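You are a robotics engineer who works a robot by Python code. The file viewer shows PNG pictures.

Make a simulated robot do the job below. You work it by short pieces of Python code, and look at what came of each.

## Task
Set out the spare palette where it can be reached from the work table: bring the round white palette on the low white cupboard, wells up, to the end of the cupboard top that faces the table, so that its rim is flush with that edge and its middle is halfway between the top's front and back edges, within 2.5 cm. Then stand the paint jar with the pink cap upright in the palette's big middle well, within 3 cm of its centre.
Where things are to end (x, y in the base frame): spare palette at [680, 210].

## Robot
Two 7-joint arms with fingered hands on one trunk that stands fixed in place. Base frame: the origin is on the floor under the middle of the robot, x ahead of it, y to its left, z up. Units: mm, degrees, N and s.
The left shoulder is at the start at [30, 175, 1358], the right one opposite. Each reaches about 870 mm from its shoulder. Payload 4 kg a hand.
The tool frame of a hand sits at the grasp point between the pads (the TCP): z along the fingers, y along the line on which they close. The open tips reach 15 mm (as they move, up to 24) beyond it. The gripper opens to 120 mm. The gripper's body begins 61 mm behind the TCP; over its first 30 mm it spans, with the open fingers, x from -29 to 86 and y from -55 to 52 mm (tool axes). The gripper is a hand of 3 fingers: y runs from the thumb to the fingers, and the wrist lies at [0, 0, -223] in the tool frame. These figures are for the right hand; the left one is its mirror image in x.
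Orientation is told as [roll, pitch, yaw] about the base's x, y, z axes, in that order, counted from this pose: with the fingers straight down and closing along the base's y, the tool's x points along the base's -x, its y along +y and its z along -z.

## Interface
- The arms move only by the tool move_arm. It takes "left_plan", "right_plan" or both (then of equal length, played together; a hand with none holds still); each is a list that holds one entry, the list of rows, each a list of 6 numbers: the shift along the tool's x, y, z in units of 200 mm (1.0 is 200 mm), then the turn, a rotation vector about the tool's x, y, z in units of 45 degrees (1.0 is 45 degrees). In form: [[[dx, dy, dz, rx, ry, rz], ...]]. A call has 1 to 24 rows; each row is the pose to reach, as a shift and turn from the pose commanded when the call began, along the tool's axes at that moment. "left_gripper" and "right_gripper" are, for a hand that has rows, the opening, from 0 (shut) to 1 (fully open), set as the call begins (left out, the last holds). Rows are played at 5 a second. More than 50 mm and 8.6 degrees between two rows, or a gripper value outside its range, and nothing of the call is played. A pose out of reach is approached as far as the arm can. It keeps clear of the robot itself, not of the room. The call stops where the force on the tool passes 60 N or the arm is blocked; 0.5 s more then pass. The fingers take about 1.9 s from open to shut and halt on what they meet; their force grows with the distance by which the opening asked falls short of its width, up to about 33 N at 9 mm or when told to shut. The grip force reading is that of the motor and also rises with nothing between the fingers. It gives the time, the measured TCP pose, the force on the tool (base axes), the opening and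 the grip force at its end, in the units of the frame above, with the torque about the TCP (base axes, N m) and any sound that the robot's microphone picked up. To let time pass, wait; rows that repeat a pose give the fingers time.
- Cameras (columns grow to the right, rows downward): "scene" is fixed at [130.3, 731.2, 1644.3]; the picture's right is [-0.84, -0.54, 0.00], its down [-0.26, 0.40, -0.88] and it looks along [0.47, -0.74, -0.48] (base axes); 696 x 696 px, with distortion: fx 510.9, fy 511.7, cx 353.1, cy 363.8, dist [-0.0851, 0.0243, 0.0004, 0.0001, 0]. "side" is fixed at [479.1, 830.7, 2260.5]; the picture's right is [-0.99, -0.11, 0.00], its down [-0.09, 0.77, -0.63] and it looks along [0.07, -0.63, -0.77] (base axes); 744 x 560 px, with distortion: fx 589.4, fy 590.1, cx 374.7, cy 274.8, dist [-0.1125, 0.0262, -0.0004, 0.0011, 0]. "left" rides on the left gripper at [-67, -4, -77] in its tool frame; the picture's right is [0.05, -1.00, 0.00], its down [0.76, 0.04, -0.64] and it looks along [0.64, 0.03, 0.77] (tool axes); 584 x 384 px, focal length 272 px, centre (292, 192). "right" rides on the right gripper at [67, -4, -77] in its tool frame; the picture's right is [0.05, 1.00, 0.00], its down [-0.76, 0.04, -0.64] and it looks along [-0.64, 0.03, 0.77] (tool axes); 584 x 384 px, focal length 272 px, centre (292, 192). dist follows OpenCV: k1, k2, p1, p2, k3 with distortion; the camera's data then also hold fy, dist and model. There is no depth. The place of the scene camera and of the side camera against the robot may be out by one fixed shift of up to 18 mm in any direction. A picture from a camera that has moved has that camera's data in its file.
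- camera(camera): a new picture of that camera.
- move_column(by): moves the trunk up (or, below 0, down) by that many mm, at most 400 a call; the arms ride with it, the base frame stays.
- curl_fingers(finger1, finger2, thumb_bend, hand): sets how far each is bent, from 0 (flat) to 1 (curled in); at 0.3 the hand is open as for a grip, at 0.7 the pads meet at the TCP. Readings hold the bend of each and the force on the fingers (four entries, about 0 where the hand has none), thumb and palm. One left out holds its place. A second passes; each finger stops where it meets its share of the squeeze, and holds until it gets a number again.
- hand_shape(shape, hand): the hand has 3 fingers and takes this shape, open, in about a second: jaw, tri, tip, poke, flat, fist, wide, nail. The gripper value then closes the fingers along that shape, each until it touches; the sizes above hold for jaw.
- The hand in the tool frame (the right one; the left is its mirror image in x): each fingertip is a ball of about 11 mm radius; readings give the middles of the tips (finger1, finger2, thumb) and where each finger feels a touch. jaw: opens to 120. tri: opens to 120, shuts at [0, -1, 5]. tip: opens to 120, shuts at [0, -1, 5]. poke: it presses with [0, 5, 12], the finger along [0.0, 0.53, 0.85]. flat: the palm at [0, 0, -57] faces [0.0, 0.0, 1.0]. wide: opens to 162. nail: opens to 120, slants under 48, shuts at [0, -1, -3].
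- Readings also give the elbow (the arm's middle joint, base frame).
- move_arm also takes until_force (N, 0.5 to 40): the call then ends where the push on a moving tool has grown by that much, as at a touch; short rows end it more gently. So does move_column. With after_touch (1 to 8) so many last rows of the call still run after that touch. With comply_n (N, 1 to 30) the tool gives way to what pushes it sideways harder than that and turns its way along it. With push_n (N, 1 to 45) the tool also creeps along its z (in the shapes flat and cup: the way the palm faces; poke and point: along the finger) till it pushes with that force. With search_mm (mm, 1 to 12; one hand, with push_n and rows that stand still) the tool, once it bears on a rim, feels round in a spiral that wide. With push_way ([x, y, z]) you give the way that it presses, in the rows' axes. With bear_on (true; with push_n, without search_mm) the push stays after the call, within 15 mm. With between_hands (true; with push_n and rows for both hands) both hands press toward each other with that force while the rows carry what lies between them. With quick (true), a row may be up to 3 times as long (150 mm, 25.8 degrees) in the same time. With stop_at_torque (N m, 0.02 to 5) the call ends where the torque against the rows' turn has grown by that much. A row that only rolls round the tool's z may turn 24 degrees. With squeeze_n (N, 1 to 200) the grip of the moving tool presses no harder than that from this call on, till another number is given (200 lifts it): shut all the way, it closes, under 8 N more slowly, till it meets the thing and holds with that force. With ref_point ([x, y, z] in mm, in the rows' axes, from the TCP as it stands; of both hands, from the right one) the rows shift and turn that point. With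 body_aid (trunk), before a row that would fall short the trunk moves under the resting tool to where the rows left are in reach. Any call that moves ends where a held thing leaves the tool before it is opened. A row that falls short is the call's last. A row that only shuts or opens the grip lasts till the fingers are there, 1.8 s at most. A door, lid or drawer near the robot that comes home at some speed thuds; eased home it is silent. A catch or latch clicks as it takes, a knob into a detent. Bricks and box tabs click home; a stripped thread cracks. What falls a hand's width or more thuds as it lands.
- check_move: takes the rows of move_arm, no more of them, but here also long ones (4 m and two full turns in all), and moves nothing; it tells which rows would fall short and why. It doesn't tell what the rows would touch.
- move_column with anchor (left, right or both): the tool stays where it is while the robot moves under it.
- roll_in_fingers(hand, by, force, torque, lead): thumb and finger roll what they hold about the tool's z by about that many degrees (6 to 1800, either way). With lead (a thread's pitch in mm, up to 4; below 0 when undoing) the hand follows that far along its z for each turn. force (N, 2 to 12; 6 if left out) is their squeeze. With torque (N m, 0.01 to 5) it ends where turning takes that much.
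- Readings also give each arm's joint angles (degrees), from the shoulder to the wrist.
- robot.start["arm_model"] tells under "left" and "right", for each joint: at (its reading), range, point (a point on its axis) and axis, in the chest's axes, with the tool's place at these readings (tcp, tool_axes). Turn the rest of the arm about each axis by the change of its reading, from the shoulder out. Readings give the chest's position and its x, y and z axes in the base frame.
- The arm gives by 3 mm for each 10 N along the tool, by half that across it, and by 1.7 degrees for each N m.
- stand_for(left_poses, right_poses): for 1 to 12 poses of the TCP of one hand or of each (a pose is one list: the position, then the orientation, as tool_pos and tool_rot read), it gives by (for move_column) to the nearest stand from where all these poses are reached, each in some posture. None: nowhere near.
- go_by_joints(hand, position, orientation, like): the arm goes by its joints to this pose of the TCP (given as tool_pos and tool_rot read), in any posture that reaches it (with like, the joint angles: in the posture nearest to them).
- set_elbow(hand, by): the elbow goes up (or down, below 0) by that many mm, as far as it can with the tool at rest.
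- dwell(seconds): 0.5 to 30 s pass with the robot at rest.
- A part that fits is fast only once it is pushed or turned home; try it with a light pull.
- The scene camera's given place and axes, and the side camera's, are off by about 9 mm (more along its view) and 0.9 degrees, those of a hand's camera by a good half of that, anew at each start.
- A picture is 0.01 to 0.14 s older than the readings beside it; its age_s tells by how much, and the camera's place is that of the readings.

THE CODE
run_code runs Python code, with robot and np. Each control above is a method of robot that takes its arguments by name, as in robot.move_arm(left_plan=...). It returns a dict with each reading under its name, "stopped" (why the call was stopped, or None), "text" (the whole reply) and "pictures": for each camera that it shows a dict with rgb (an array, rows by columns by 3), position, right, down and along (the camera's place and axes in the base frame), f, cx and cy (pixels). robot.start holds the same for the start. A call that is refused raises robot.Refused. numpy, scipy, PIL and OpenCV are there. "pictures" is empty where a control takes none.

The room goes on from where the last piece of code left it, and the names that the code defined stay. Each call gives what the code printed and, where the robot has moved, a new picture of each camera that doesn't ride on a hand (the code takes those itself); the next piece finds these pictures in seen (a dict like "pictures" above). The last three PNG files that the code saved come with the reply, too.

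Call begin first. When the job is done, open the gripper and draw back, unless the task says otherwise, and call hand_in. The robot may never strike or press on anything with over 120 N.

Request:
begin()

```text
The code runs in /workdir/runs/start0.
time: 0.0
left_tool_pos: [357.6, 123.1, 1615.0]
left_tool_rot: [0.0, 0.0, 0.0]
left_wrist_force: [-0.1, 0.0, 1.5]
left_wrist_torque: [0.01, 0.03, -0.02]
left_grip_width: 120.1
left_finger_force: 0.0
left_shape: jaw
left_bend: [0.3, 0.3, 0.3]
left_finger forces: [0.0, 0.0, 0.1, 0.0, 0.0, 0.1]
left_fingertips: [[-15.3, 71.2, 4.8], [15.1, 71.4, 5.2], [-0.5, -72.9, 2.4]]
left_joint angles: [-36.9, 12.2, -5.0, 62.5, -17.6, 115.2, 115.8]
left_elbow: [116.9, 226.2, 1676.7]
right_tool_pos: [404.9, -193.2, 1517.7]
right_tool_rot: [0.0, 0.0, 0.0]
right_wrist_force: [0.2, -0.7, 0.3]
right_wrist_torque: [-0.03, 0.0, -0.01]
right_grip_width: 120.1
right_finger_force: 0.0
right_shape: jaw
right_bend: [0.3, 0.3, 0.3]
right_finger forces: [0.1, 0.0, 0.0, 0.1, 0.1, 0.0]
right_fingertips: [[15.0, 69.9, 5.3], [-15.1, 69.7, 5.2], [0.5, -72.3, 3.9]]
right_joint angles: [-8.5, 8.6, 10.2, 80.4, -20.6, 97.4, -72.9]
right_elbow: [116.6, -269.2, 1670.3]
trunk travel left (down, up): [-420.0, 120.0]
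chest position: [1.5, 0.5, 1356.9]
chest axes: [[1.0, -0.0002, -0.0003], [0.0002, 1.0, 0.0], [0.0003, 0.0, 1.0]]
at 0 s; pictures: scene, side
```

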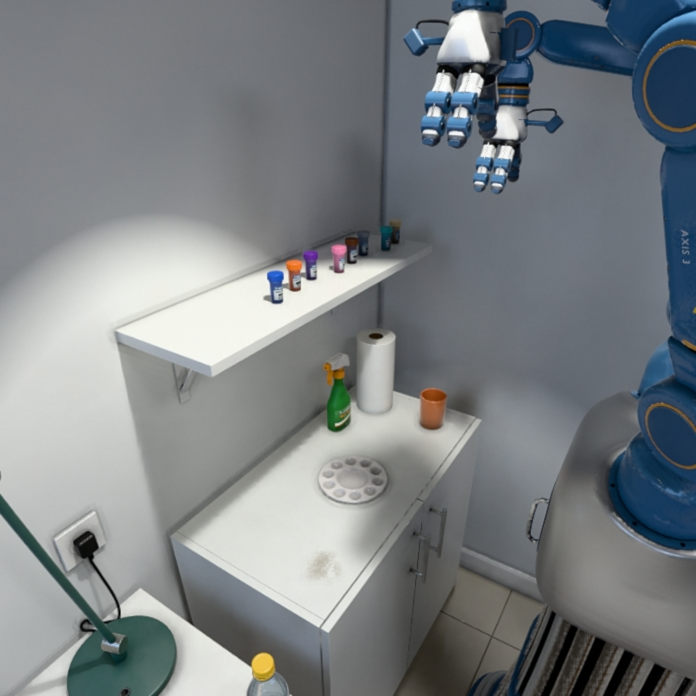

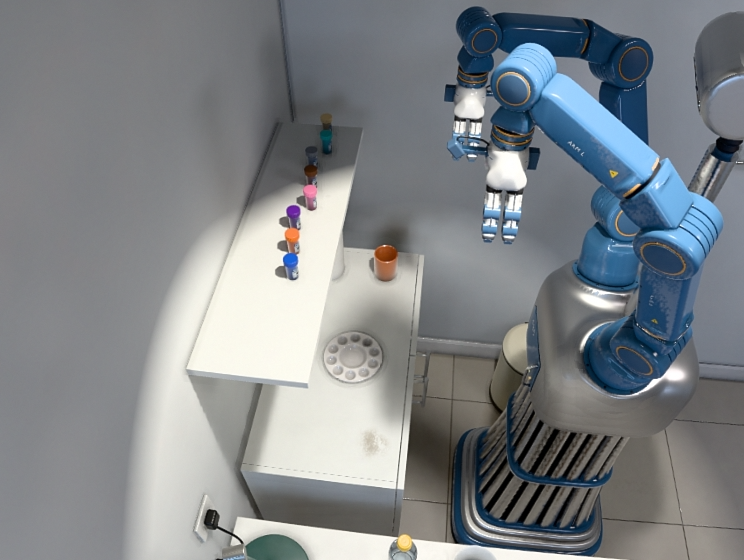

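```python
import json
print(robot.start.keys())
for k,v in robot.start['pictures'].items():
    print(k,{a:(b if a!='rgb' else b.shape) for a,b in v.items()})
print(robot.start['arm_model'])
from PIL import Image
import cv2
for c in ['left','right']:
    r=robot.camera(camera=c)
    p=r['pictures'][c]
    print({a:(b if a!='rgb' else b.shape) for a,b in p.items()})
    Image.fromarray(p['rgb']).resize((1168,768),Image.LANCZOS).save(c+'.png')
```

```text
dict_keys(['stopped', 'text', 'time', 'left_tool_pos', 'left_tool_rot', 'left_wrist_force', 'left_wrist_torque', 'left_grip_width', 'left_finger_force', 'left_shape', 'left_bend', 'left_finger forces', 'left_fingertips', 'left_joint angles', 'left_elbow', 'right_tool_pos', 'right_tool_rot', 'right_wrist_force', 'right_wrist_torque', 'right_grip_width', 'right_finger_force', 'right_shape', 'right_bend', 'right_finger forces', 'right_fingertips', 'right_joint angles', 'right_elbow', 'trunk travel left (down, up)', 'chest position', 'chest axes', 'pictures', 'arm_model'])
scene {'position': array([ 130.3,  731.2, 1644.3]), 'right': array([-0.843 , -0.5379,  0.    ]), 'down': array([-0.2555,  0.4005, -0.8799]), 'along': array([ 0.4733, -0.7418, -0.4751]), 'f': 510.9, 'cx': 353.1, 'cy': 363.8, 'fy': 511.7, 'dist': array([-0.0851,  0.0243,  0.0004,  0.0001,  0.    ]), 'model': 'radial', 'age_s': 0.04, 'rgb': (696, 696, 3)}
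right {'position': array([ 339.5, -196.6, 1594.8]), 'right': array([-5.310e-02,  9.986e-01,  3.000e-04]), 'down': array([0.764 , 0.0404, 0.644 ]), 'along': array([ 0.6431,  0.0344, -0.765 ]), 'f': 272.1, 'cx': 292.0, 'cy': 192.0, 'age_s': 0.019, 'rgb': (384, 584, 3)}
left {'position': array([ 425.1,  118.3, 1692.6]), 'right': array([-5.470e-02, -9.985e-01,  3.000e-04]), 'down': array([-0.7645,  0.0421,  0.6433]), 'along': array([-0.6422,  0.035 , -0.7657]), 'f': 272.1, 'cx': 292.0, 'cy': 192.0, 'age_s': 0.047, 'rgb': (384, 584, 3)}
side {'position': array([ 479.1,  830.7, 2260.5]), 'right': array([-0.9934, -0.1145,  0.    ]), 'down': array([-0.0885,  0.7677, -0.6346]), 'along': array([ 0.0727, -0.6304, -0.7728]), 'f': 589.4, 'cx': 374.7, 'cy': 274.8, 'fy': 590.1, 'dist': array([-0.1125,  0.0262, -0.0004,  0.0011,  0.    ]), 'model': 'radial', 'age_s': 0.023, 'rgb': (560, 744, 3)}
{'left': {'at': [-36.91, 12.19, -5.01, 62.5, -17.58, 115.16, 115.75], 'range': [[-129.0, 129.0], [-84.0, 118.0], [-147.0, 147.0], [2.0, 147.0], [-164.0, 164.0], [-115.0, 115.0], [-172.0, 172.0]], 'point': [[29.7, 120.1, -150.1], [29.6, 175.0, 0.2], [46.4, 196.6, 96.2], [115.6, 226.9, 319.5], [187.3, 204.4, 392.4], [357.5, 122.2, 481.3], [357.6, 122.2, 411.3]], 'axis': [[-0.0003, 0.3429, 0.9394], [0.6006, 0.7511, -0.274], [-0.1685, -0.2161, -0.9617], [0.5301, 0.8027, -0.2732], [-0.815, 0.3933, -0.4257], [0.4346, 0.9006, 0.0001], [-0.0005, 0.0001, 1.0]], 'slides': [False, False, False, False, False, False, False], 'tcp': [357.7, 122.2, 258.8], 'tool_axes': [[-1.0, 0.0001, -0.0005], [0.0001, 1.0, -0.0001], [0.0005, -0.0001, -1.0]]}, 'right': {'at': [-8.49, 8.57, 10.18, 80.37, -20.63, 97.38, -72.91], 'range': [[-129.0, 129.0], [-84.0, 118.0], [-147.0, 147.0], [2.0, 147.0], [-164.0, 164.0], [-115.0,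 115.0], [-172.0, 172.0]], 'point': [[29.7, -120.1, -150.1], [29.6, -175.0, 0.2], [44.3, -206.8, 93.7], [112.3, -268.4, 310.8], [205.1, -253.2, 356.9], [403.1, -192.3, 383.8], [403.1, -192.3, 313.8]], 'axis': [[0.0003, 0.3429, -0.9394], [-0.1477, 0.9291, 0.3391], [0.1471, -0.3184, 0.9365], [-0.3182, 0.8812, 0.3496], [0.948, 0.2912, 0.1288], [-0.2937, 0.9559, 0.0002], [0.0002, 0.0003, -1.0]], 'slides': [False, False, False, False, False, False, False], 'tcp': [403.1, -192.3, 161.2], 'tool_axes': [[-1.0, 0.0002, -0.0002], [0.0002, 1.0, 0.0003], [0.0002, 0.0003, -1.0]]}}
{'position': array([ 425.1,  118.3, 1692.6]), 'right': array([-5.470e-02, -9.985e-01,  3.000e-04]), 'down': array([-0.7645,  0.0421,  0.6433]), 'along': array([-0.6422,  0.035 , -0.7657]), 'f': 272.1, 'cx': 292.0, 'cy': 192.0, 'age_s': 0.047, 'rgb': (384, 584, 3)}
{'position': array([ 339.5, -196.6, 1594.8]), 'right': array([-5.310e-02,  9.986e-01,  3.000e-04]), 'down': array([0.764 , 0.0404, 0.644 ]), 'along': array([ 0.6431,  0.0344, -0.765 ]), 'f': 272.1, 'cx': 292.0, 'cy': 192.0, 'age_s': 0.019, 'rgb': (384, 584, 3)}
at 0 s; pictures: left.png, right.png
```

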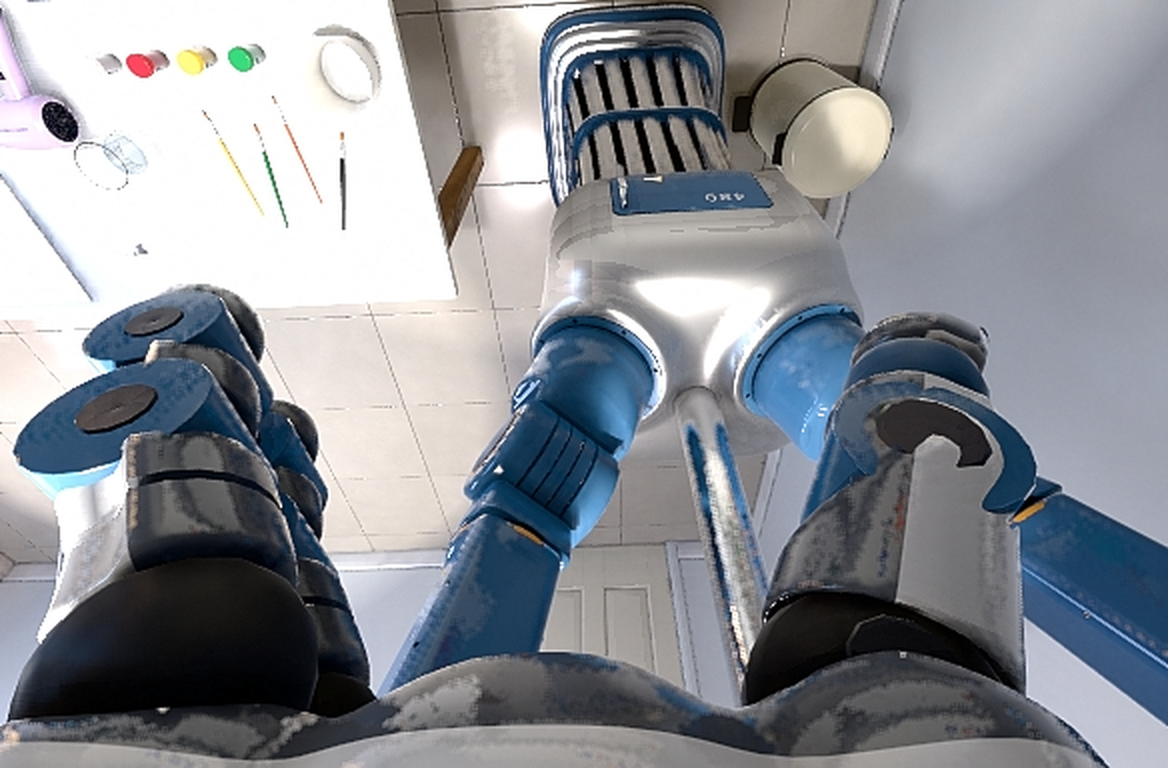

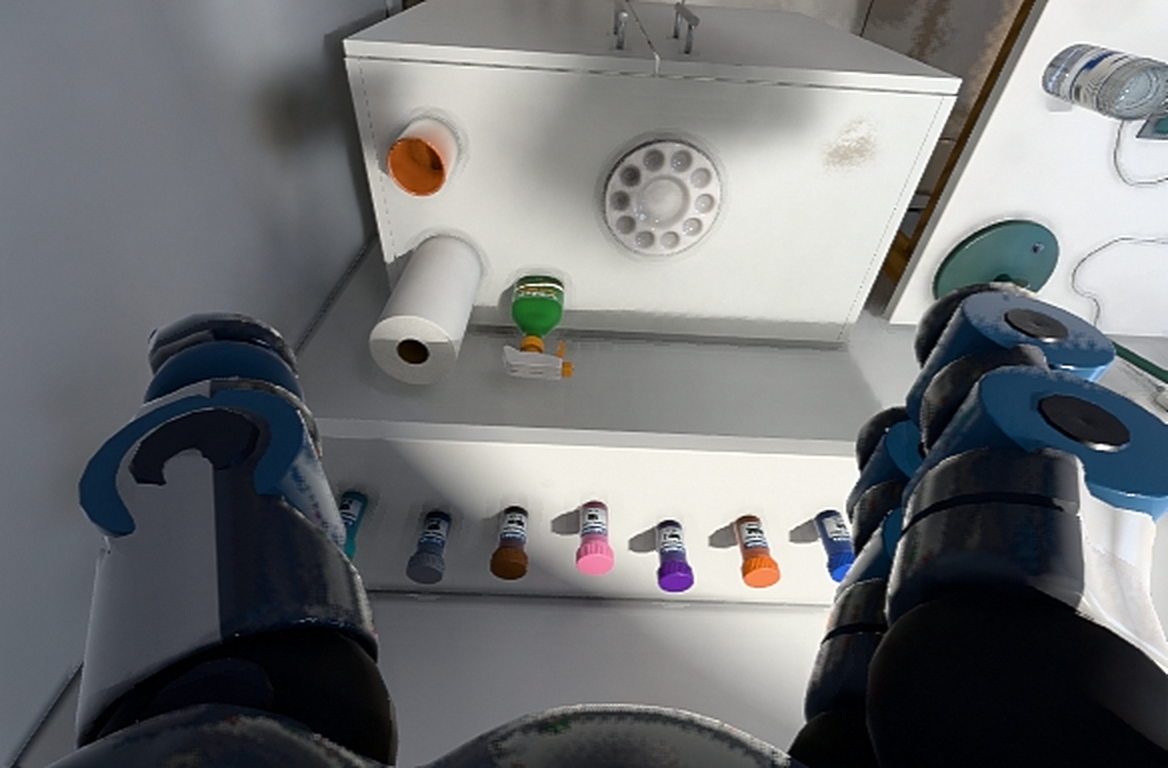

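```python
from scipy.spatial.transform import Rotation as Rot
P0={k:v for k,v in robot.start['pictures'].items()}
P0['right']=robot.camera(camera='right')['pictures']['right']
def ray(p,u,v):
    fy=p.get('fy',p['f'])
    if 'dist' in p:
        K=np.array([[p['f'],0,p['cx']],[0,fy,p['cy']],[0,0,1]])
        x,y=cv2.undistortPoints(np.array([[[u,v]]],float),K,np.array(p['dist'],float))[0,0]
    else:
        x=(u-p['cx'])/p['f']; y=(v-p['cy'])/fy
    d=x*np.array(p['right'])+y*np.array(p['down'])+np.array(p['along'])
    return np.array(p['position'],float), d/np.linalg.norm(d)
def proj(p,X):
    X=np.atleast_2d(np.array(X,float))-np.array(p['position'])
    c=np.stack([X@p['right'],X@p['down'],X@p['along']],1)
    fy=p.get('fy',p['f'])
    K=np.array([[p['f'],0,p['cx']],[0,fy,p['cy']],[0,0,1]])
    uv,_=cv2.projectPoints(c,np.zeros(3),np.zeros(3),K,np.array(p.get('dist',[0,0,0,0,0]),float))
    return uv[:,0,:]
def tri(obs):
    A=np.zeros((3,3));b=np.zeros(3);rs=[]
    for p,u,v in obs:
        o,d=ray(p,u,v);M=np.eye(3)-np.outer(d,d);A+=M;b+=M@o;rs.append((o,M))
    X=np.linalg.solve(A,b)
    return X.round(1),[round(float(np.linalg.norm(M@(X-o))),1) for o,M in rs]
def onz(p,u,v,z):
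    o,d=ray(p,u,v);return (o+d*(z-o[2])/d[2]).round(1)
def crop(p,box,s,name,grid=True):
    x0,y0,x1,y1=box
    im=Image.fromarray(p['rgb']).crop(box).resize((int((x1-x0)*s),int((y1-y0)*s)),Image.BICUBIC)
    a=np.array(im)
    if grid:
        st=10 if s>=6 else 20 if s>=3 else 50
        for x in range((x0//st+1)*st,x1,st):
            X=int((x-x0+0.5)*s); cv2.line(a,(X,0),(X,8),(255,0,0),1); cv2.putText(a,str(x),(X-12,20),0,0.4,(255,0,0),1)
        for y in range((y0//st+1)*st,y1,st):
            Y=int((y-y0+0.5)*s); cv2.line(a,(0,Y),(8,Y),(255,0,0),1); cv2.putText(a,str(y),(10,Y+4),0,0.4,(255,0,0),1)
    Image.fromarray(a).save(name)
crop(P0['scene'],(150,310,500,660),3,'a.png')
crop(P0['side'],(220,220,460,520),4,'b.png')
crop(P0['right'],(160,0,500,310),3.5,'c.png')
```

```text
at 0 s; pictures: a.png, b.png, c.png
```

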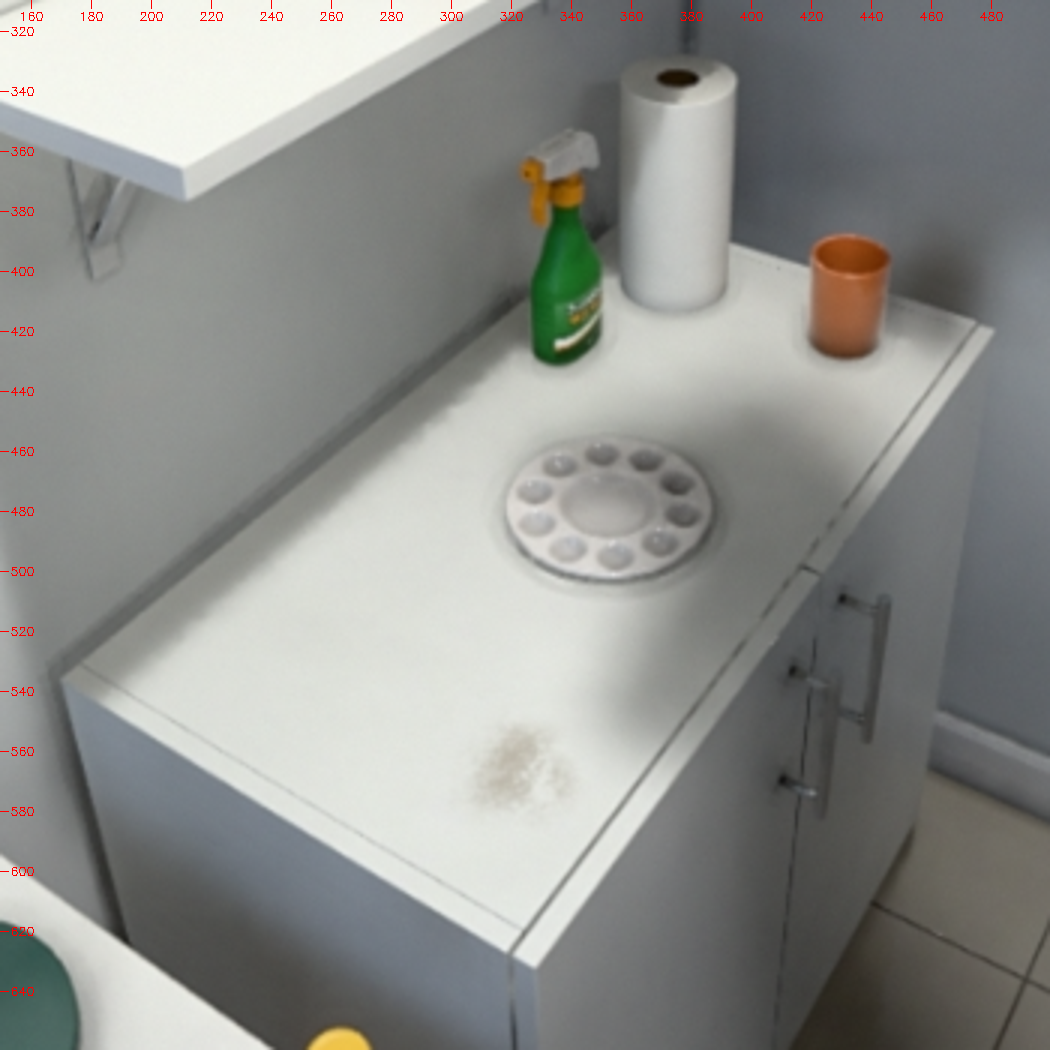

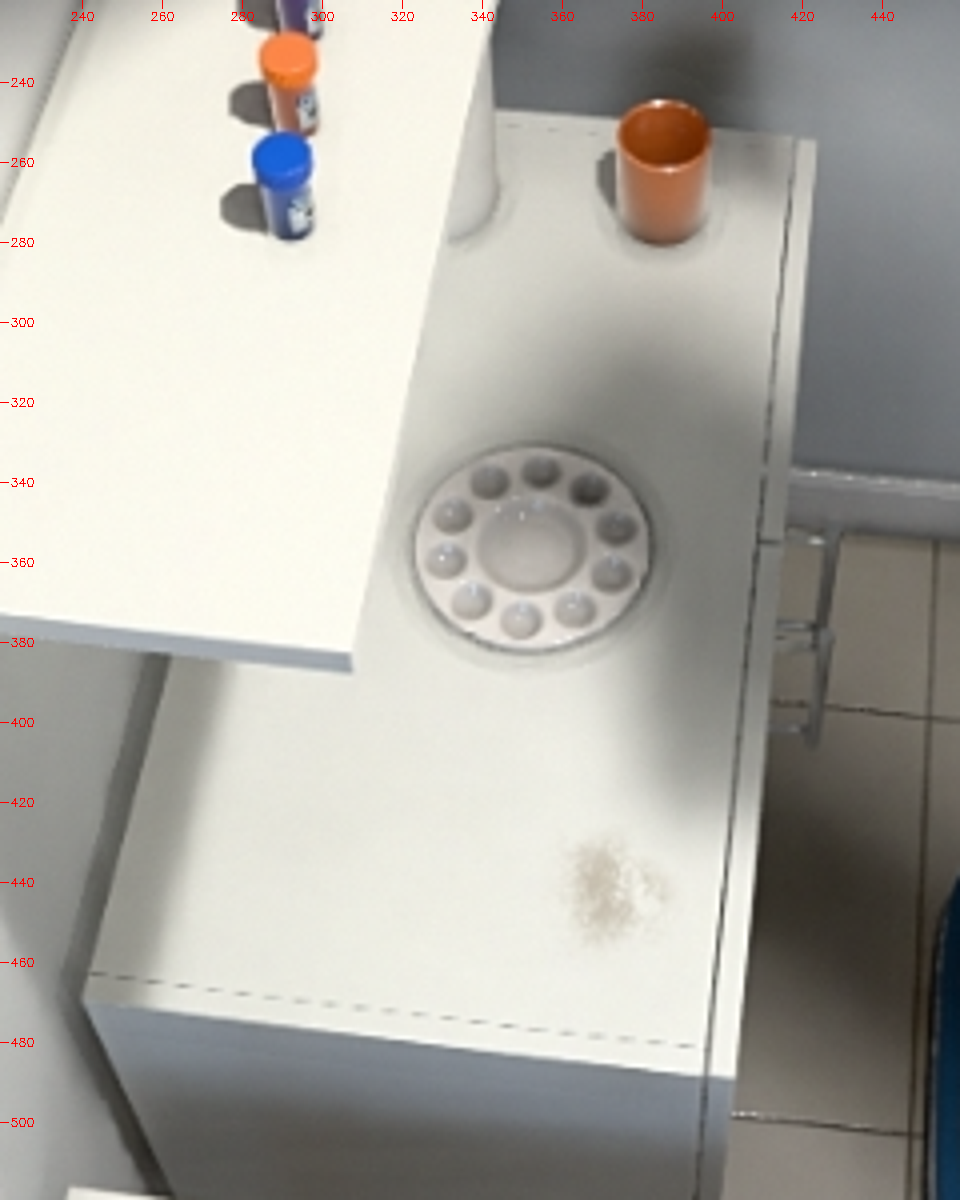

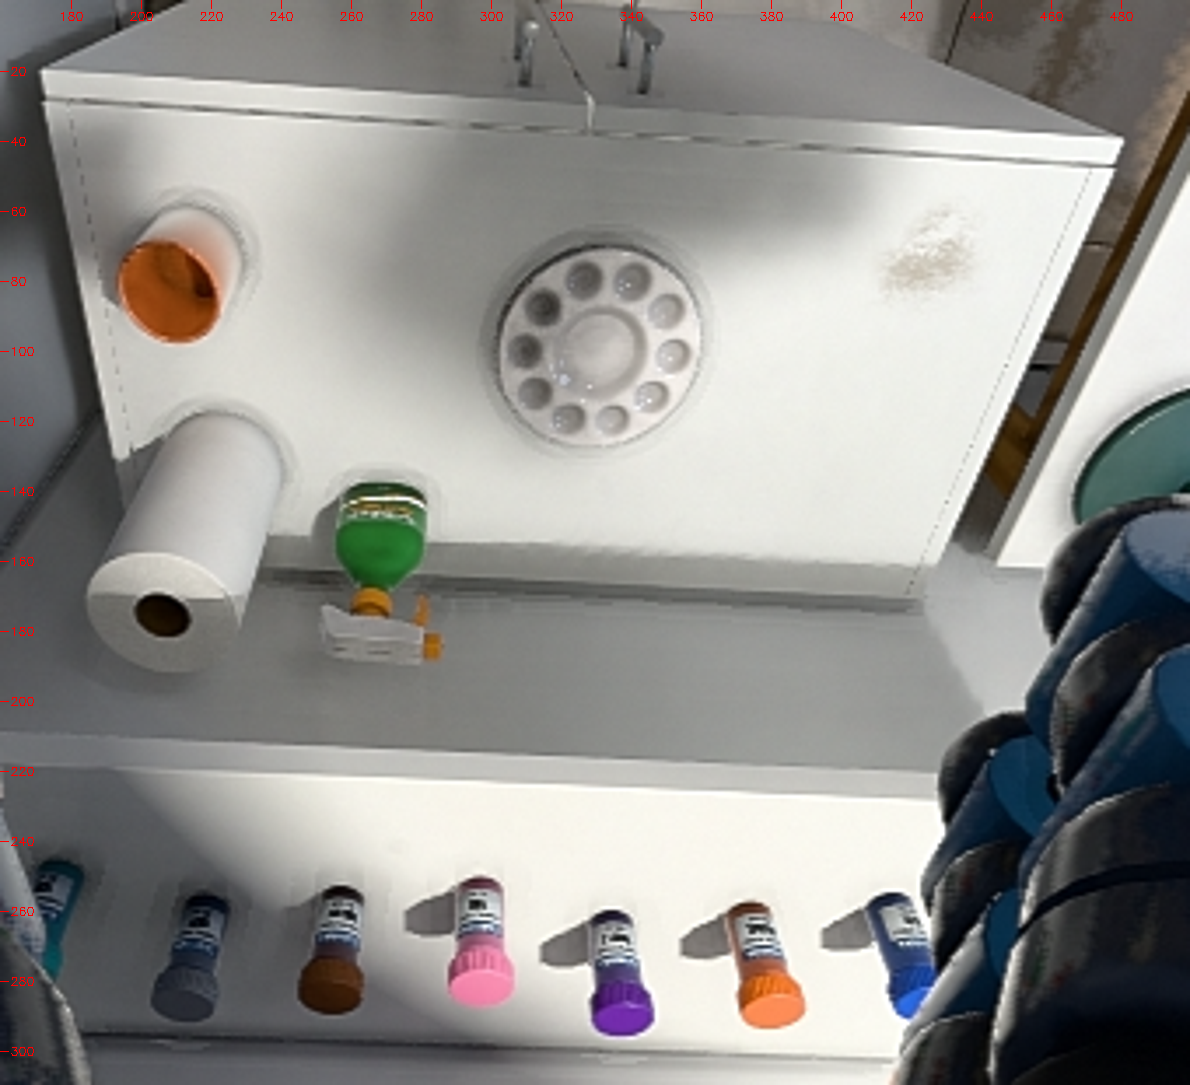

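```python
S,D,R=P0['scene'],P0['side'],P0['right']
def c1(x,y): return (S,150+x/3-.5,310+y/3-.5)
def c2(x,y): return (D,220+x/4-.5,220+y/4-.5)
def c3(x,y): return (R,160+x/3.5-.5,y/3.5-.5)
pts={'FL door':[c1(536,967),c2(735,1078),c3(1123,138)],
'FL top':[c1(511,953),c2(705,1075),c3(1116,166)],
'BL':[c1(62,681),c2(83,998),c3(923,598)],
'FR door':[c1(994,330),c2(816,141),c3(42,70)],
'door mid':[c1(820,573),c2(780,543),c3(592,105)],
'pal':[c1(609,506),c2(531,546),c3(600,348)],
'stain':[c1(515,768),c2(600,885),c3(928,262)],
'cup top':[c1(850,256),c2(664,135),c3(168,292)],
'pink top':[(S,339,248),(D,310.5,190),c3(481,983)],
'shelf FL top':[c1(184,170),c2(352,654)],
'towel':[c1(678,78),c3(162,614)]
}
for k,v in pts.items():
    print(k,tri(v), tri(v[:2])[0], tri(v[1:])[0] if len(v)>2 else '')
crop(P0['scene'],(240,200,440,320),5,'a.png')
crop(P0['side'],(240,100,380,300),5,'b.png')
```

```text
FL door (array([465.2, 301.8, 800.6]), [14.8, 16.2, 2.8]) [461.2 313.6 826.3] [466.8 311.6 780.1]
FL top (array([483.1, 303.5, 803.4]), [14.6, 15.8, 2.3]) [479.9 312.5 822.9] [485.4 313.2 784. ]
BL (array([882.8, 303.5, 799.5]), [13.7, 13.8, 0.6]) [882.4 304.  800.9] [890.4 312.1 785.4]
FR door (array([ 466.6, -482.1,  801.7]), [9.9, 14.6, 8.2]) [ 462.2 -435.   839.3] [ 468.  -506.5  753.5]
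door mid (array([466.9, -92. , 800.2]), [11.8, 14.3, 5.5]) [462.2 -61.9 836.2] [467.9 -92.9 771.7]
pal (array([643. , -62.7, 807.7]), [11.7, 13.3, 5.3]) [637.3 -43.7 831.7] [647.9 -62.1 783.5]
stain (array([561.1, 187.7, 802.6]), [12.1, 13.3, 3.8]) [559.8 194.2 814.5] [564.5 194.2 784.8]
cup top (array([ 584.8, -390.8,  893.7]), [9.6, 12.9, 6.6]) [ 577.8 -354.6  922.8] [ 589.6 -404.2  861.7]
pink top (array([ 742.1, -164.4, 1339.7]), [4.4, 7.1, 3.9]) [ 738.  -156.8 1342.4] [ 745.7 -163.9 1336.3]
shelf FL top (array([ 662.7,  299.3, 1283.7]), [9.1, 9.1]) [ 662.7  299.3 1283.7] 
towel (array([ 771.3, -395.3, 1032.6]), [3.7, 3.7]) [ 771.3 -395.3 1032.6]
at 0 s; pictures: a.png, b.png
```

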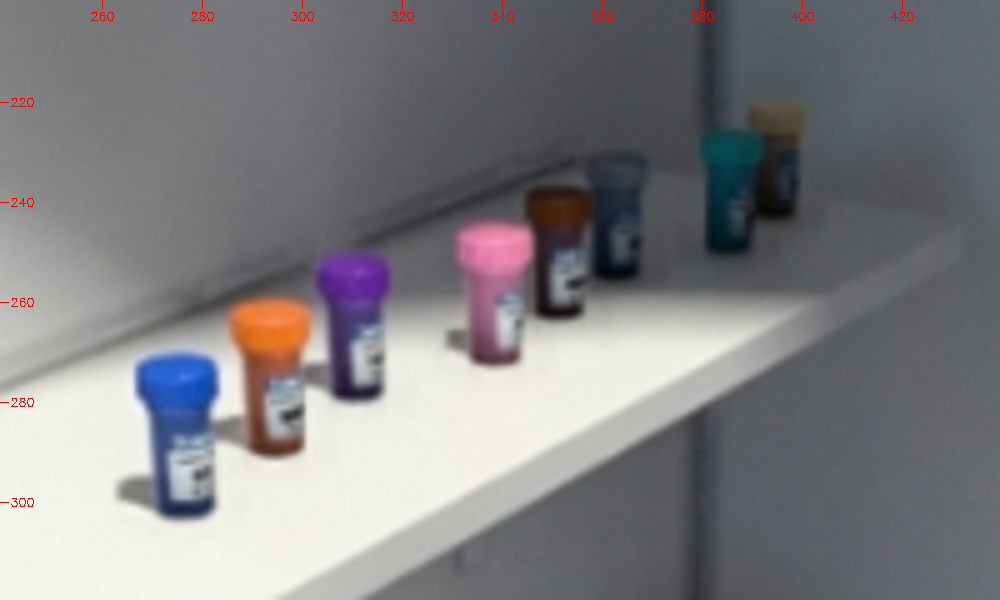

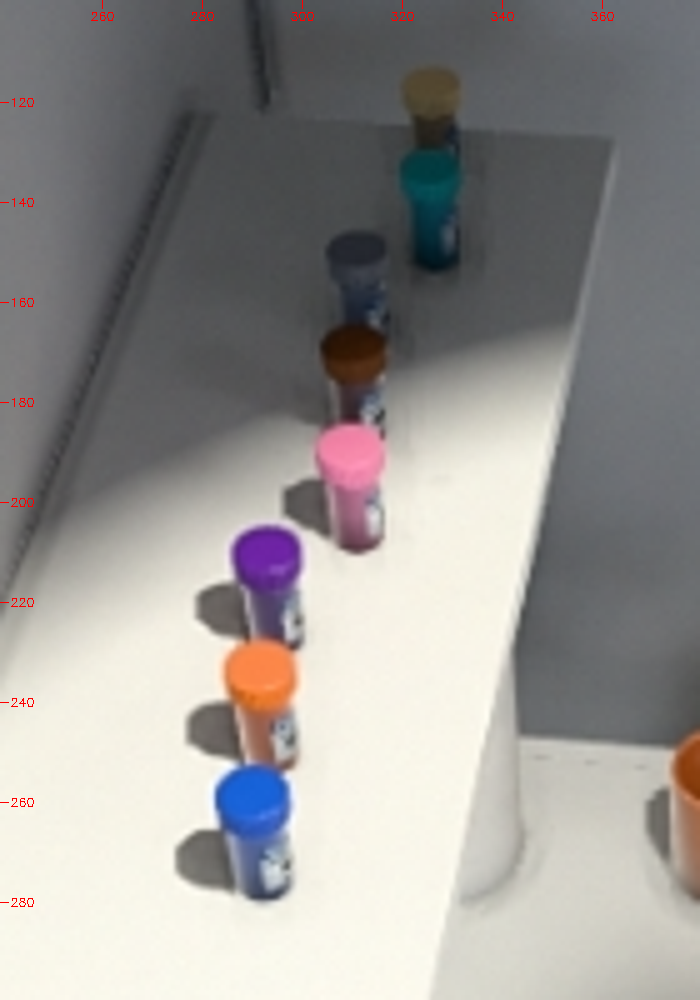

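```python
R0=np.diag([-1.,1,-1])
def Rm(rpy): return Rot.from_euler('xyz',rpy,degrees=True).as_matrix()@R0
def rpy_of(M): return Rot.from_matrix(M@R0.T).as_euler('xyz',degrees=True)
st=dict(robot.start)
def upd(r):
    for k,v in r.items():
        if k not in('pictures',): st[k]=v
    return r
def show(h=None):
    for hh in ([h] if h else ['left','right']):
        print(hh,'pos',st[hh+'_tool_pos'],'rot',st[hh+'_tool_rot'],'F',st[hh+'_wrist_force'],'w',st[hh+'_grip_width'],'ff',st[hh+'_finger_force'],'elb',st[hh+'_elbow'],'q',st[hh+'_joint angles'])
    print('t',st['time'],'chest',st['chest position'],'stopped',st['stopped'])
shots=[]
def shot(c,name=None,s=2):
    r=robot.camera(camera=c);p=r['pictures'][c];p=dict(p);p['cam']=c
    if c in('left','right'):
        p['tp']=np.array(r.get(c+'_tool_pos',st[c+'_tool_pos']));p['tr']=np.array(r.get(c+'_tool_rot',st[c+'_tool_rot']))
    shots.append(p)
    if name:
        h,w=p['rgb'].shape[:2]
        Image.fromarray(p['rgb']).resize((int(w*s),int(h*s)),Image.BICUBIC).save(name)
    print('shot',len(shots)-1,c,p['position'])
    return p
shot('right')
r=upd(robot.move_column(by=-150)); print(r['text'])
shot('right','a.png')
r=upd(robot.move_column(by=-150)); show()
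shot('right','b.png')
```

```text
shot 0 right [ 339.5 -196.6 1594.8]
time: 2.4
left_tool_pos: [357.1, 122.3, 1466.9]
left_tool_rot: [0.0, 0.0, 0.0]
left_wrist_force: [-0.1, -0.2, 0.4]
left_wrist_torque: [0.01, -0.02, -0.02]
left_grip_width: 120.1
left_finger_force: 0.0
left_shape: jaw
left_bend: [0.3, 0.3, 0.3]
left_finger forces: [0.0, 0.1, 0.1, 0.1, 0.0, 0.1]
left_fingertips: [[-15.3, 71.2, 4.8], [15.1, 71.4, 5.2], [-0.5, -72.9, 2.4]]
left_joint angles: [-37.0, 11.8, -5.1, 63.4, -17.5, 114.6, 115.9]
left_elbow: [115.9, 225.6, 1530.8]
right_tool_pos: [403.7, -191.8, 1367.7]
right_tool_rot: [0.0, 0.0, 0.0]
right_wrist_force: [0.0, 0.5, 0.0]
right_wrist_torque: [-0.02, -0.01, -0.01]
right_grip_width: 120.1
right_finger_force: 0.1
right_shape: jaw
right_bend: [0.3, 0.3, 0.3]
right_finger forces: [0.0, 0.1, 0.0, 0.0, 0.0, 0.0]
right_fingertips: [[15.0, 69.9, 5.3], [-15.1, 69.7, 5.2], [0.5, -72.3, 3.9]]
right_joint angles: [-8.5, 8.5, 10.0, 81.0, -20.6, 96.8, -72.9]
right_elbow: [113.8, -266.0, 1520.6]
trunk travel left (down, up): [-270.0, 270.0]
chest position: [-0.2, -0.3, 1211.0]
chest axes: [[1.0, -0.0002, 0.0], [0.0002, 1.0, -0.0001], [0.0, 0.0001, 1.0]]
shot 1 right [ 337.4 -195.1 1445. ]
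left pos [358.7, 121.3, 1317.8] rot [0.0, 0.0, 0.0] F [-0.6, 0.1, 0.1] w 120.1 ff 0.1 elb [115.4, 228.8, 1382.0] q [-36.8, 12.0, -5.0, 63.1, -17.5, 114.7, 115.8]
right pos [404.3, -192.4, 1219.7] rot [0.0, 0.0, 0.0] F [-0.4, -0.5, -0.5] w 120.1 ff 0.1 elb [109.9, -264.9, 1371.6] q [-8.4, 8.5, 10.2, 80.8, -20.6, 97.0, -72.8]
t 4.8 chest [0.4, 0.6, 1059.8] stopped None
shot 2 right [ 336.9 -195.9 1296.8]
at 5 s; pictures: scene, side, a.png, b.png
```

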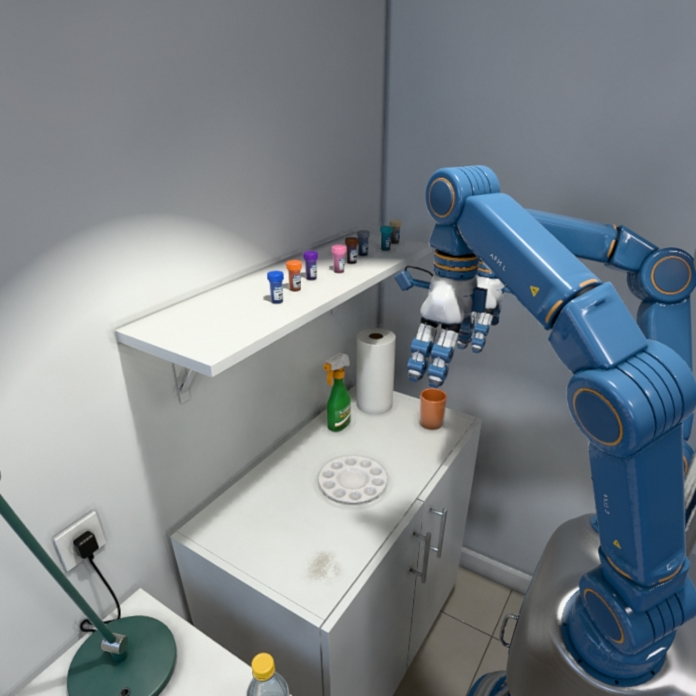

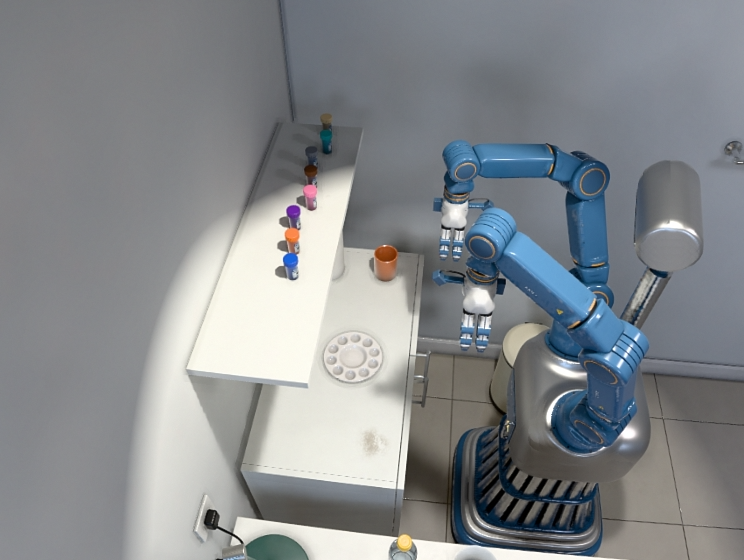

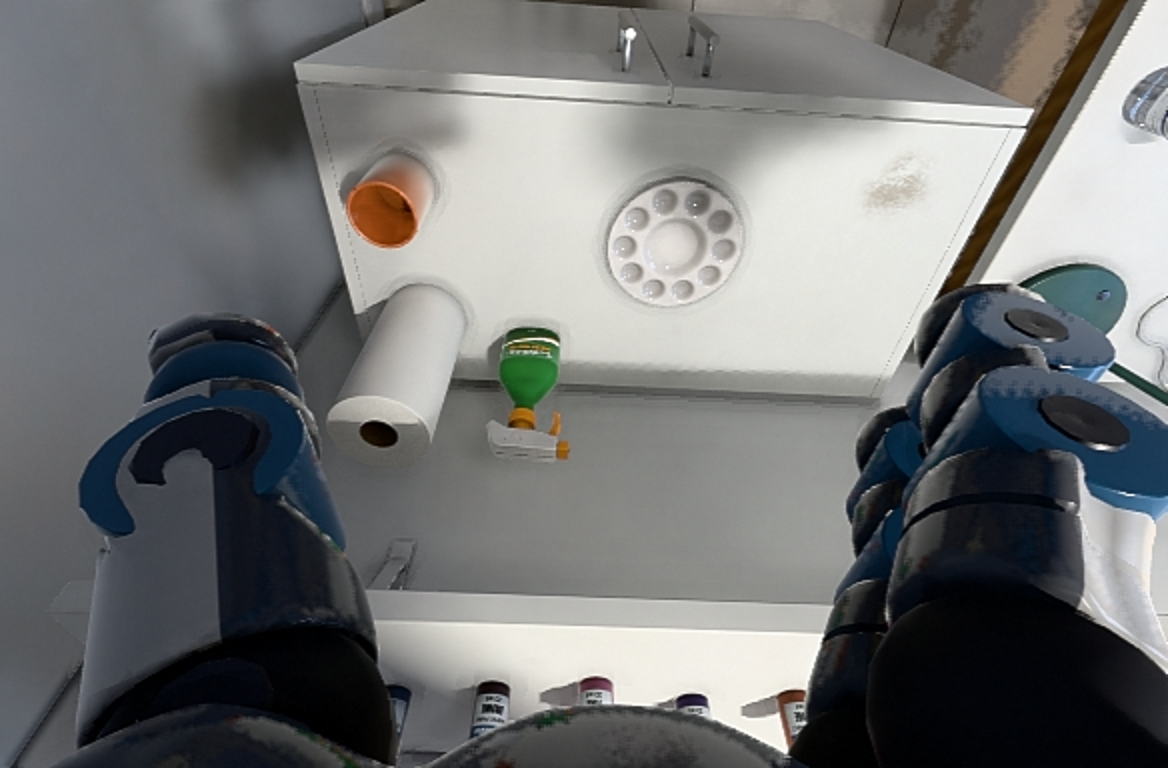

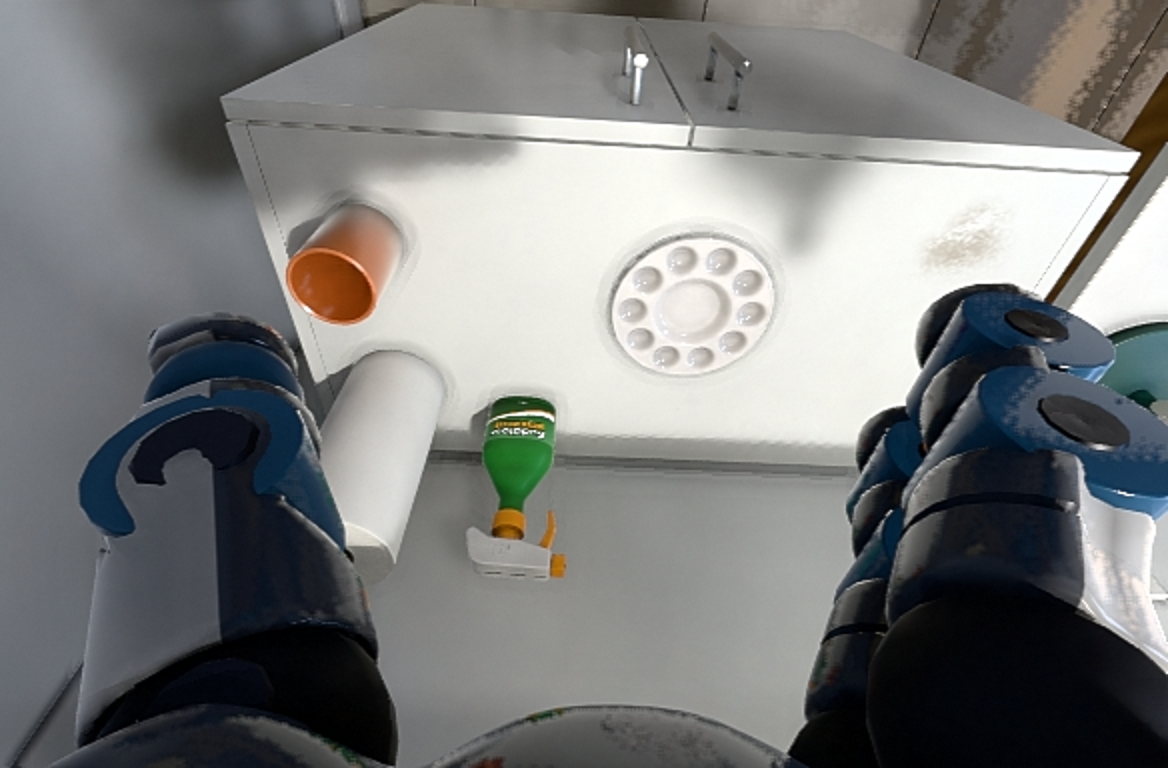

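```python
def cur(h): return np.array(st[h+'_tool_pos'],float),Rm(st[h+'_tool_rot'])
def mkrows(h,pos,M=None,step=35,astep=6,n=None,base=None):
    p0,M0=base if base is not None else cur(h)
    if M is None: M=M0
    M=np.array(M,float)
    if M.shape==(3,): M=Rm(M)
    d=M0.T@(np.array(pos,float)-p0); rv=np.degrees(Rot.from_matrix(M0.T@M).as_rotvec())
    if n is None: n=max(1,int(np.ceil(max(np.linalg.norm(d)/step,np.linalg.norm(rv)/astep))))
    return [[float(x) for x in np.r_[d*(i/n)/200,rv*(i/n)/45]] for i in range(1,n+1)]
def chk(h,pos,M=None,**k):
    rows=mkrows(h,pos,M,**k)
    if len(rows)>24: rows=mkrows(h,pos,M,n=24)
    r=robot.check_move(**{h+'_plan':[rows]}); print(r['text']); return r
def go(h,pos,M=None,step=35,astep=6,grip=None,quiet=False,hold=0,**kw):
    if M is None: M=cur(h)[1]
    for it in range(6):
        rows=mkrows(h,pos,M,step,astep)
        last=len(rows)+hold<=24
        rr=rows+[rows[-1]]*hold if last else rows[:24 if len(rows)>24 else len(rows)-1]
        a={h+'_plan':[rr]}
        if grip is not None: a[h+'_gripper']=grip
        r=upd(robot.move_arm(**a,**kw))
        if r['stopped'] or last: break
    if not quiet: show(h)
    return r
r=chk('right',[480,-200,1020])
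r=go('right',[480,-200,1020]); print(r['text'])
shot('right','a.png')
```

```text
every row is in reach
right fingertips at the last pose, as now bent (base frame): [[464.0, -130.0, 1014.0], [494.0, -130.0, 1014.0], [479.0, -272.0, 1016.0]]
right pos [478.5, -201.1, 1019.8] rot [0.0, 0.1, 0.0] F [-0.3, 0.9, 0.2] w 120.1 ff 0.2 elb [193.2, -267.2, 1336.5] q [-0.7, 22.8, 5.3, 95.3, -24.2, 66.1, -73.6]
t 6.7 chest [0.6, 0.6, 1059.7] stopped None
time: 6.7
left_tool_pos: [359.0, 121.3, 1317.3]
left_tool_rot: [0.0, 0.0, 0.0]
left_wrist_force: [0.9, 0.4, -1.1]
left_wrist_torque: [0.0, 0.02, -0.05]
left_grip_width: 120.1
left_finger_force: 0.1
left_shape: jaw
left_bend: [0.3, 0.3, 0.3]
left_finger forces: [0.1, 0.0, 0.1, 0.0, 0.1, 0.1]
left_fingertips: [[-15.3, 71.2, 4.8], [15.1, 71.4, 5.2], [-0.5, -72.9, 2.4]]
left_joint angles: [-36.8, 12.0, -5.0, 63.2, -17.5, 114.7, 115.8]
left_elbow: [115.4, 228.8, 1382.0]
right_tool_pos: [478.5, -201.1, 1019.8]
right_tool_rot: [0.0, 0.1, 0.0]
right_wrist_force: [-0.3, 0.9, 0.2]
right_wrist_torque: [-0.01, 0.03, 0.02]
right_grip_width: 120.1
right_finger_force: 0.2
right_shape: jaw
right_bend: [0.3, 0.3, 0.3]
right_finger forces: [0.1, 0.0, 0.0, 0.0, 0.0, 0.0]
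right_fingertips: [[15.0, 69.9, 5.3], [-15.1, 69.7, 5.2], [0.5, -72.3, 3.9]]
right_joint angles: [-0.7, 22.8, 5.3, 95.3, -24.2, 66.1, -73.6]
right_elbow: [193.2, -267.2, 1336.5]
right joints allow a turn about the tool's z of: [310.0, -110.0]
trunk travel left (down, up): [-120.0, 420.0]
chest position: [0.6, 0.6, 1059.7]
chest axes: [[1.0, -0.0001, -0.0003], [0.0001, 1.0, 0.0], [0.0003, 0.0, 1.0]]
shot 3 right [ 411.3 -204.3 1096.1]
at 7 s; pictures: scene, side, a.png
```

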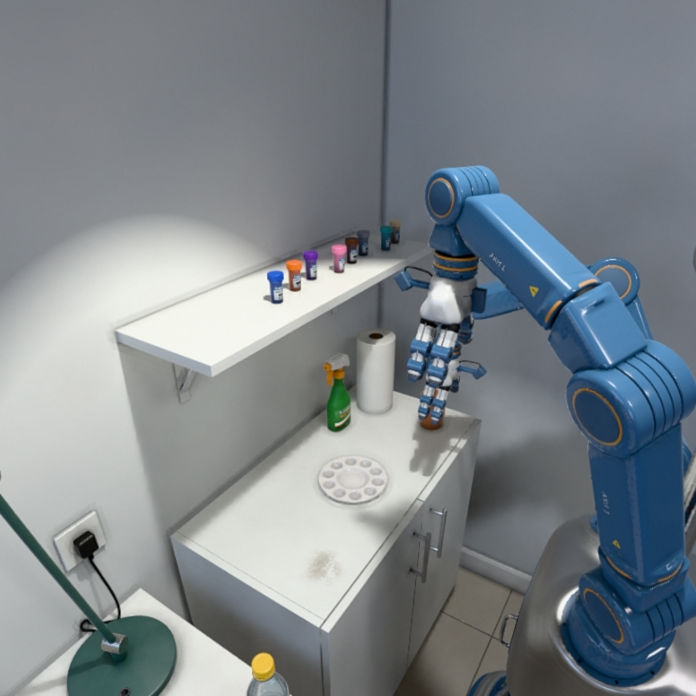

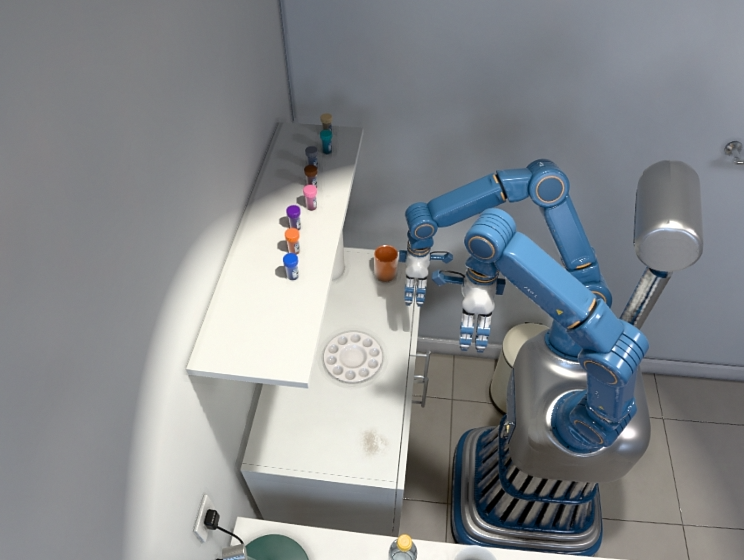

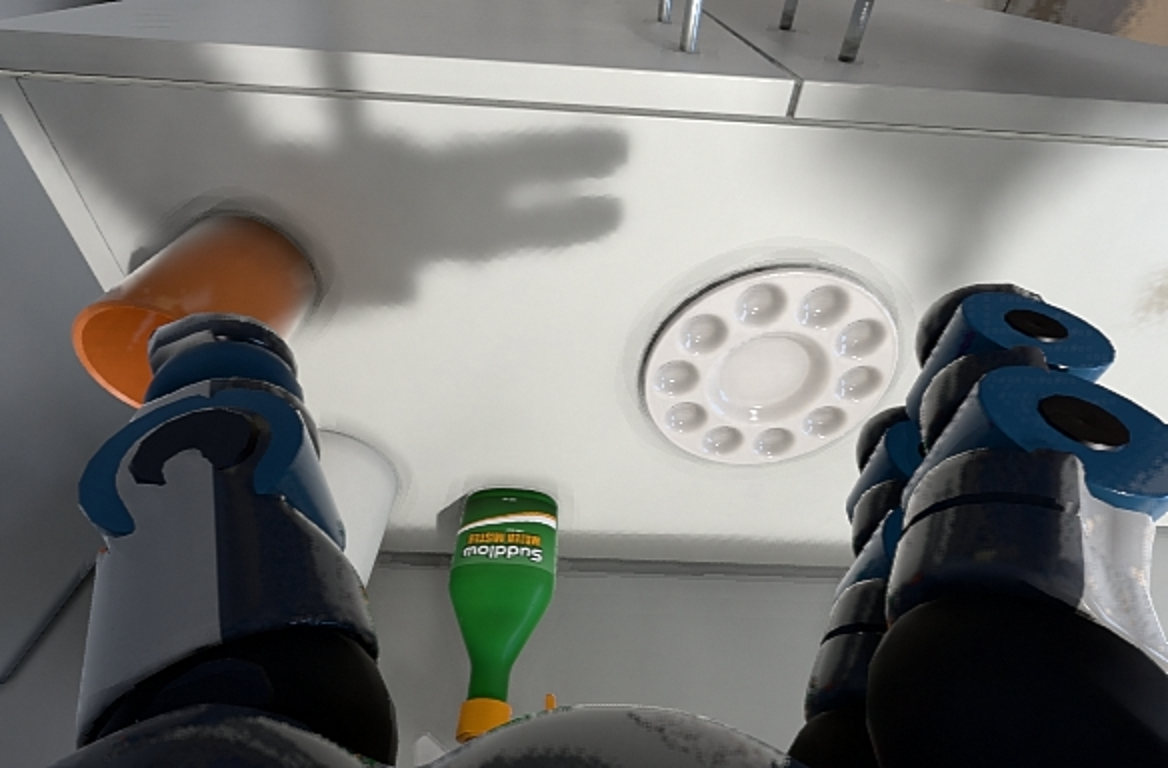

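```python
go('right',[560,-80,960])
shot('right','a.png')
go('right',[500,-80,870])
shot('right','b.png')
```

```text
right pos [559.2, -79.9, 958.3] rot [0.0, 0.3, 0.0] F [-0.7, -1.1, 0.6] w 120.1 ff 0.0 elb [289.7, -197.1, 1272.3] q [-10.3, 45.6, 6.1, 75.3, -25.9, 67.0, -63.2]
t 8.2 chest [0.7, 0.6, 1059.7] stopped None
shot 4 right [ 493.2  -82.9 1035.3]
right pos [500.5, -78.0, 871.3] rot [0.1, 0.0, -0.2] F [-0.1, -0.5, -0.5] w 120.1 ff 0.0 elb [284.4, -203.2, 1271.9] q [-10.0, 44.4, 3.3, 96.2, -30.0, 48.0, -55.5]
t 9.4 chest [0.7, 0.6, 1059.7] stopped None
shot 5 right [434.5 -80.8 948.2]
at 9 s; pictures: scene, side, a.png, b.png
```

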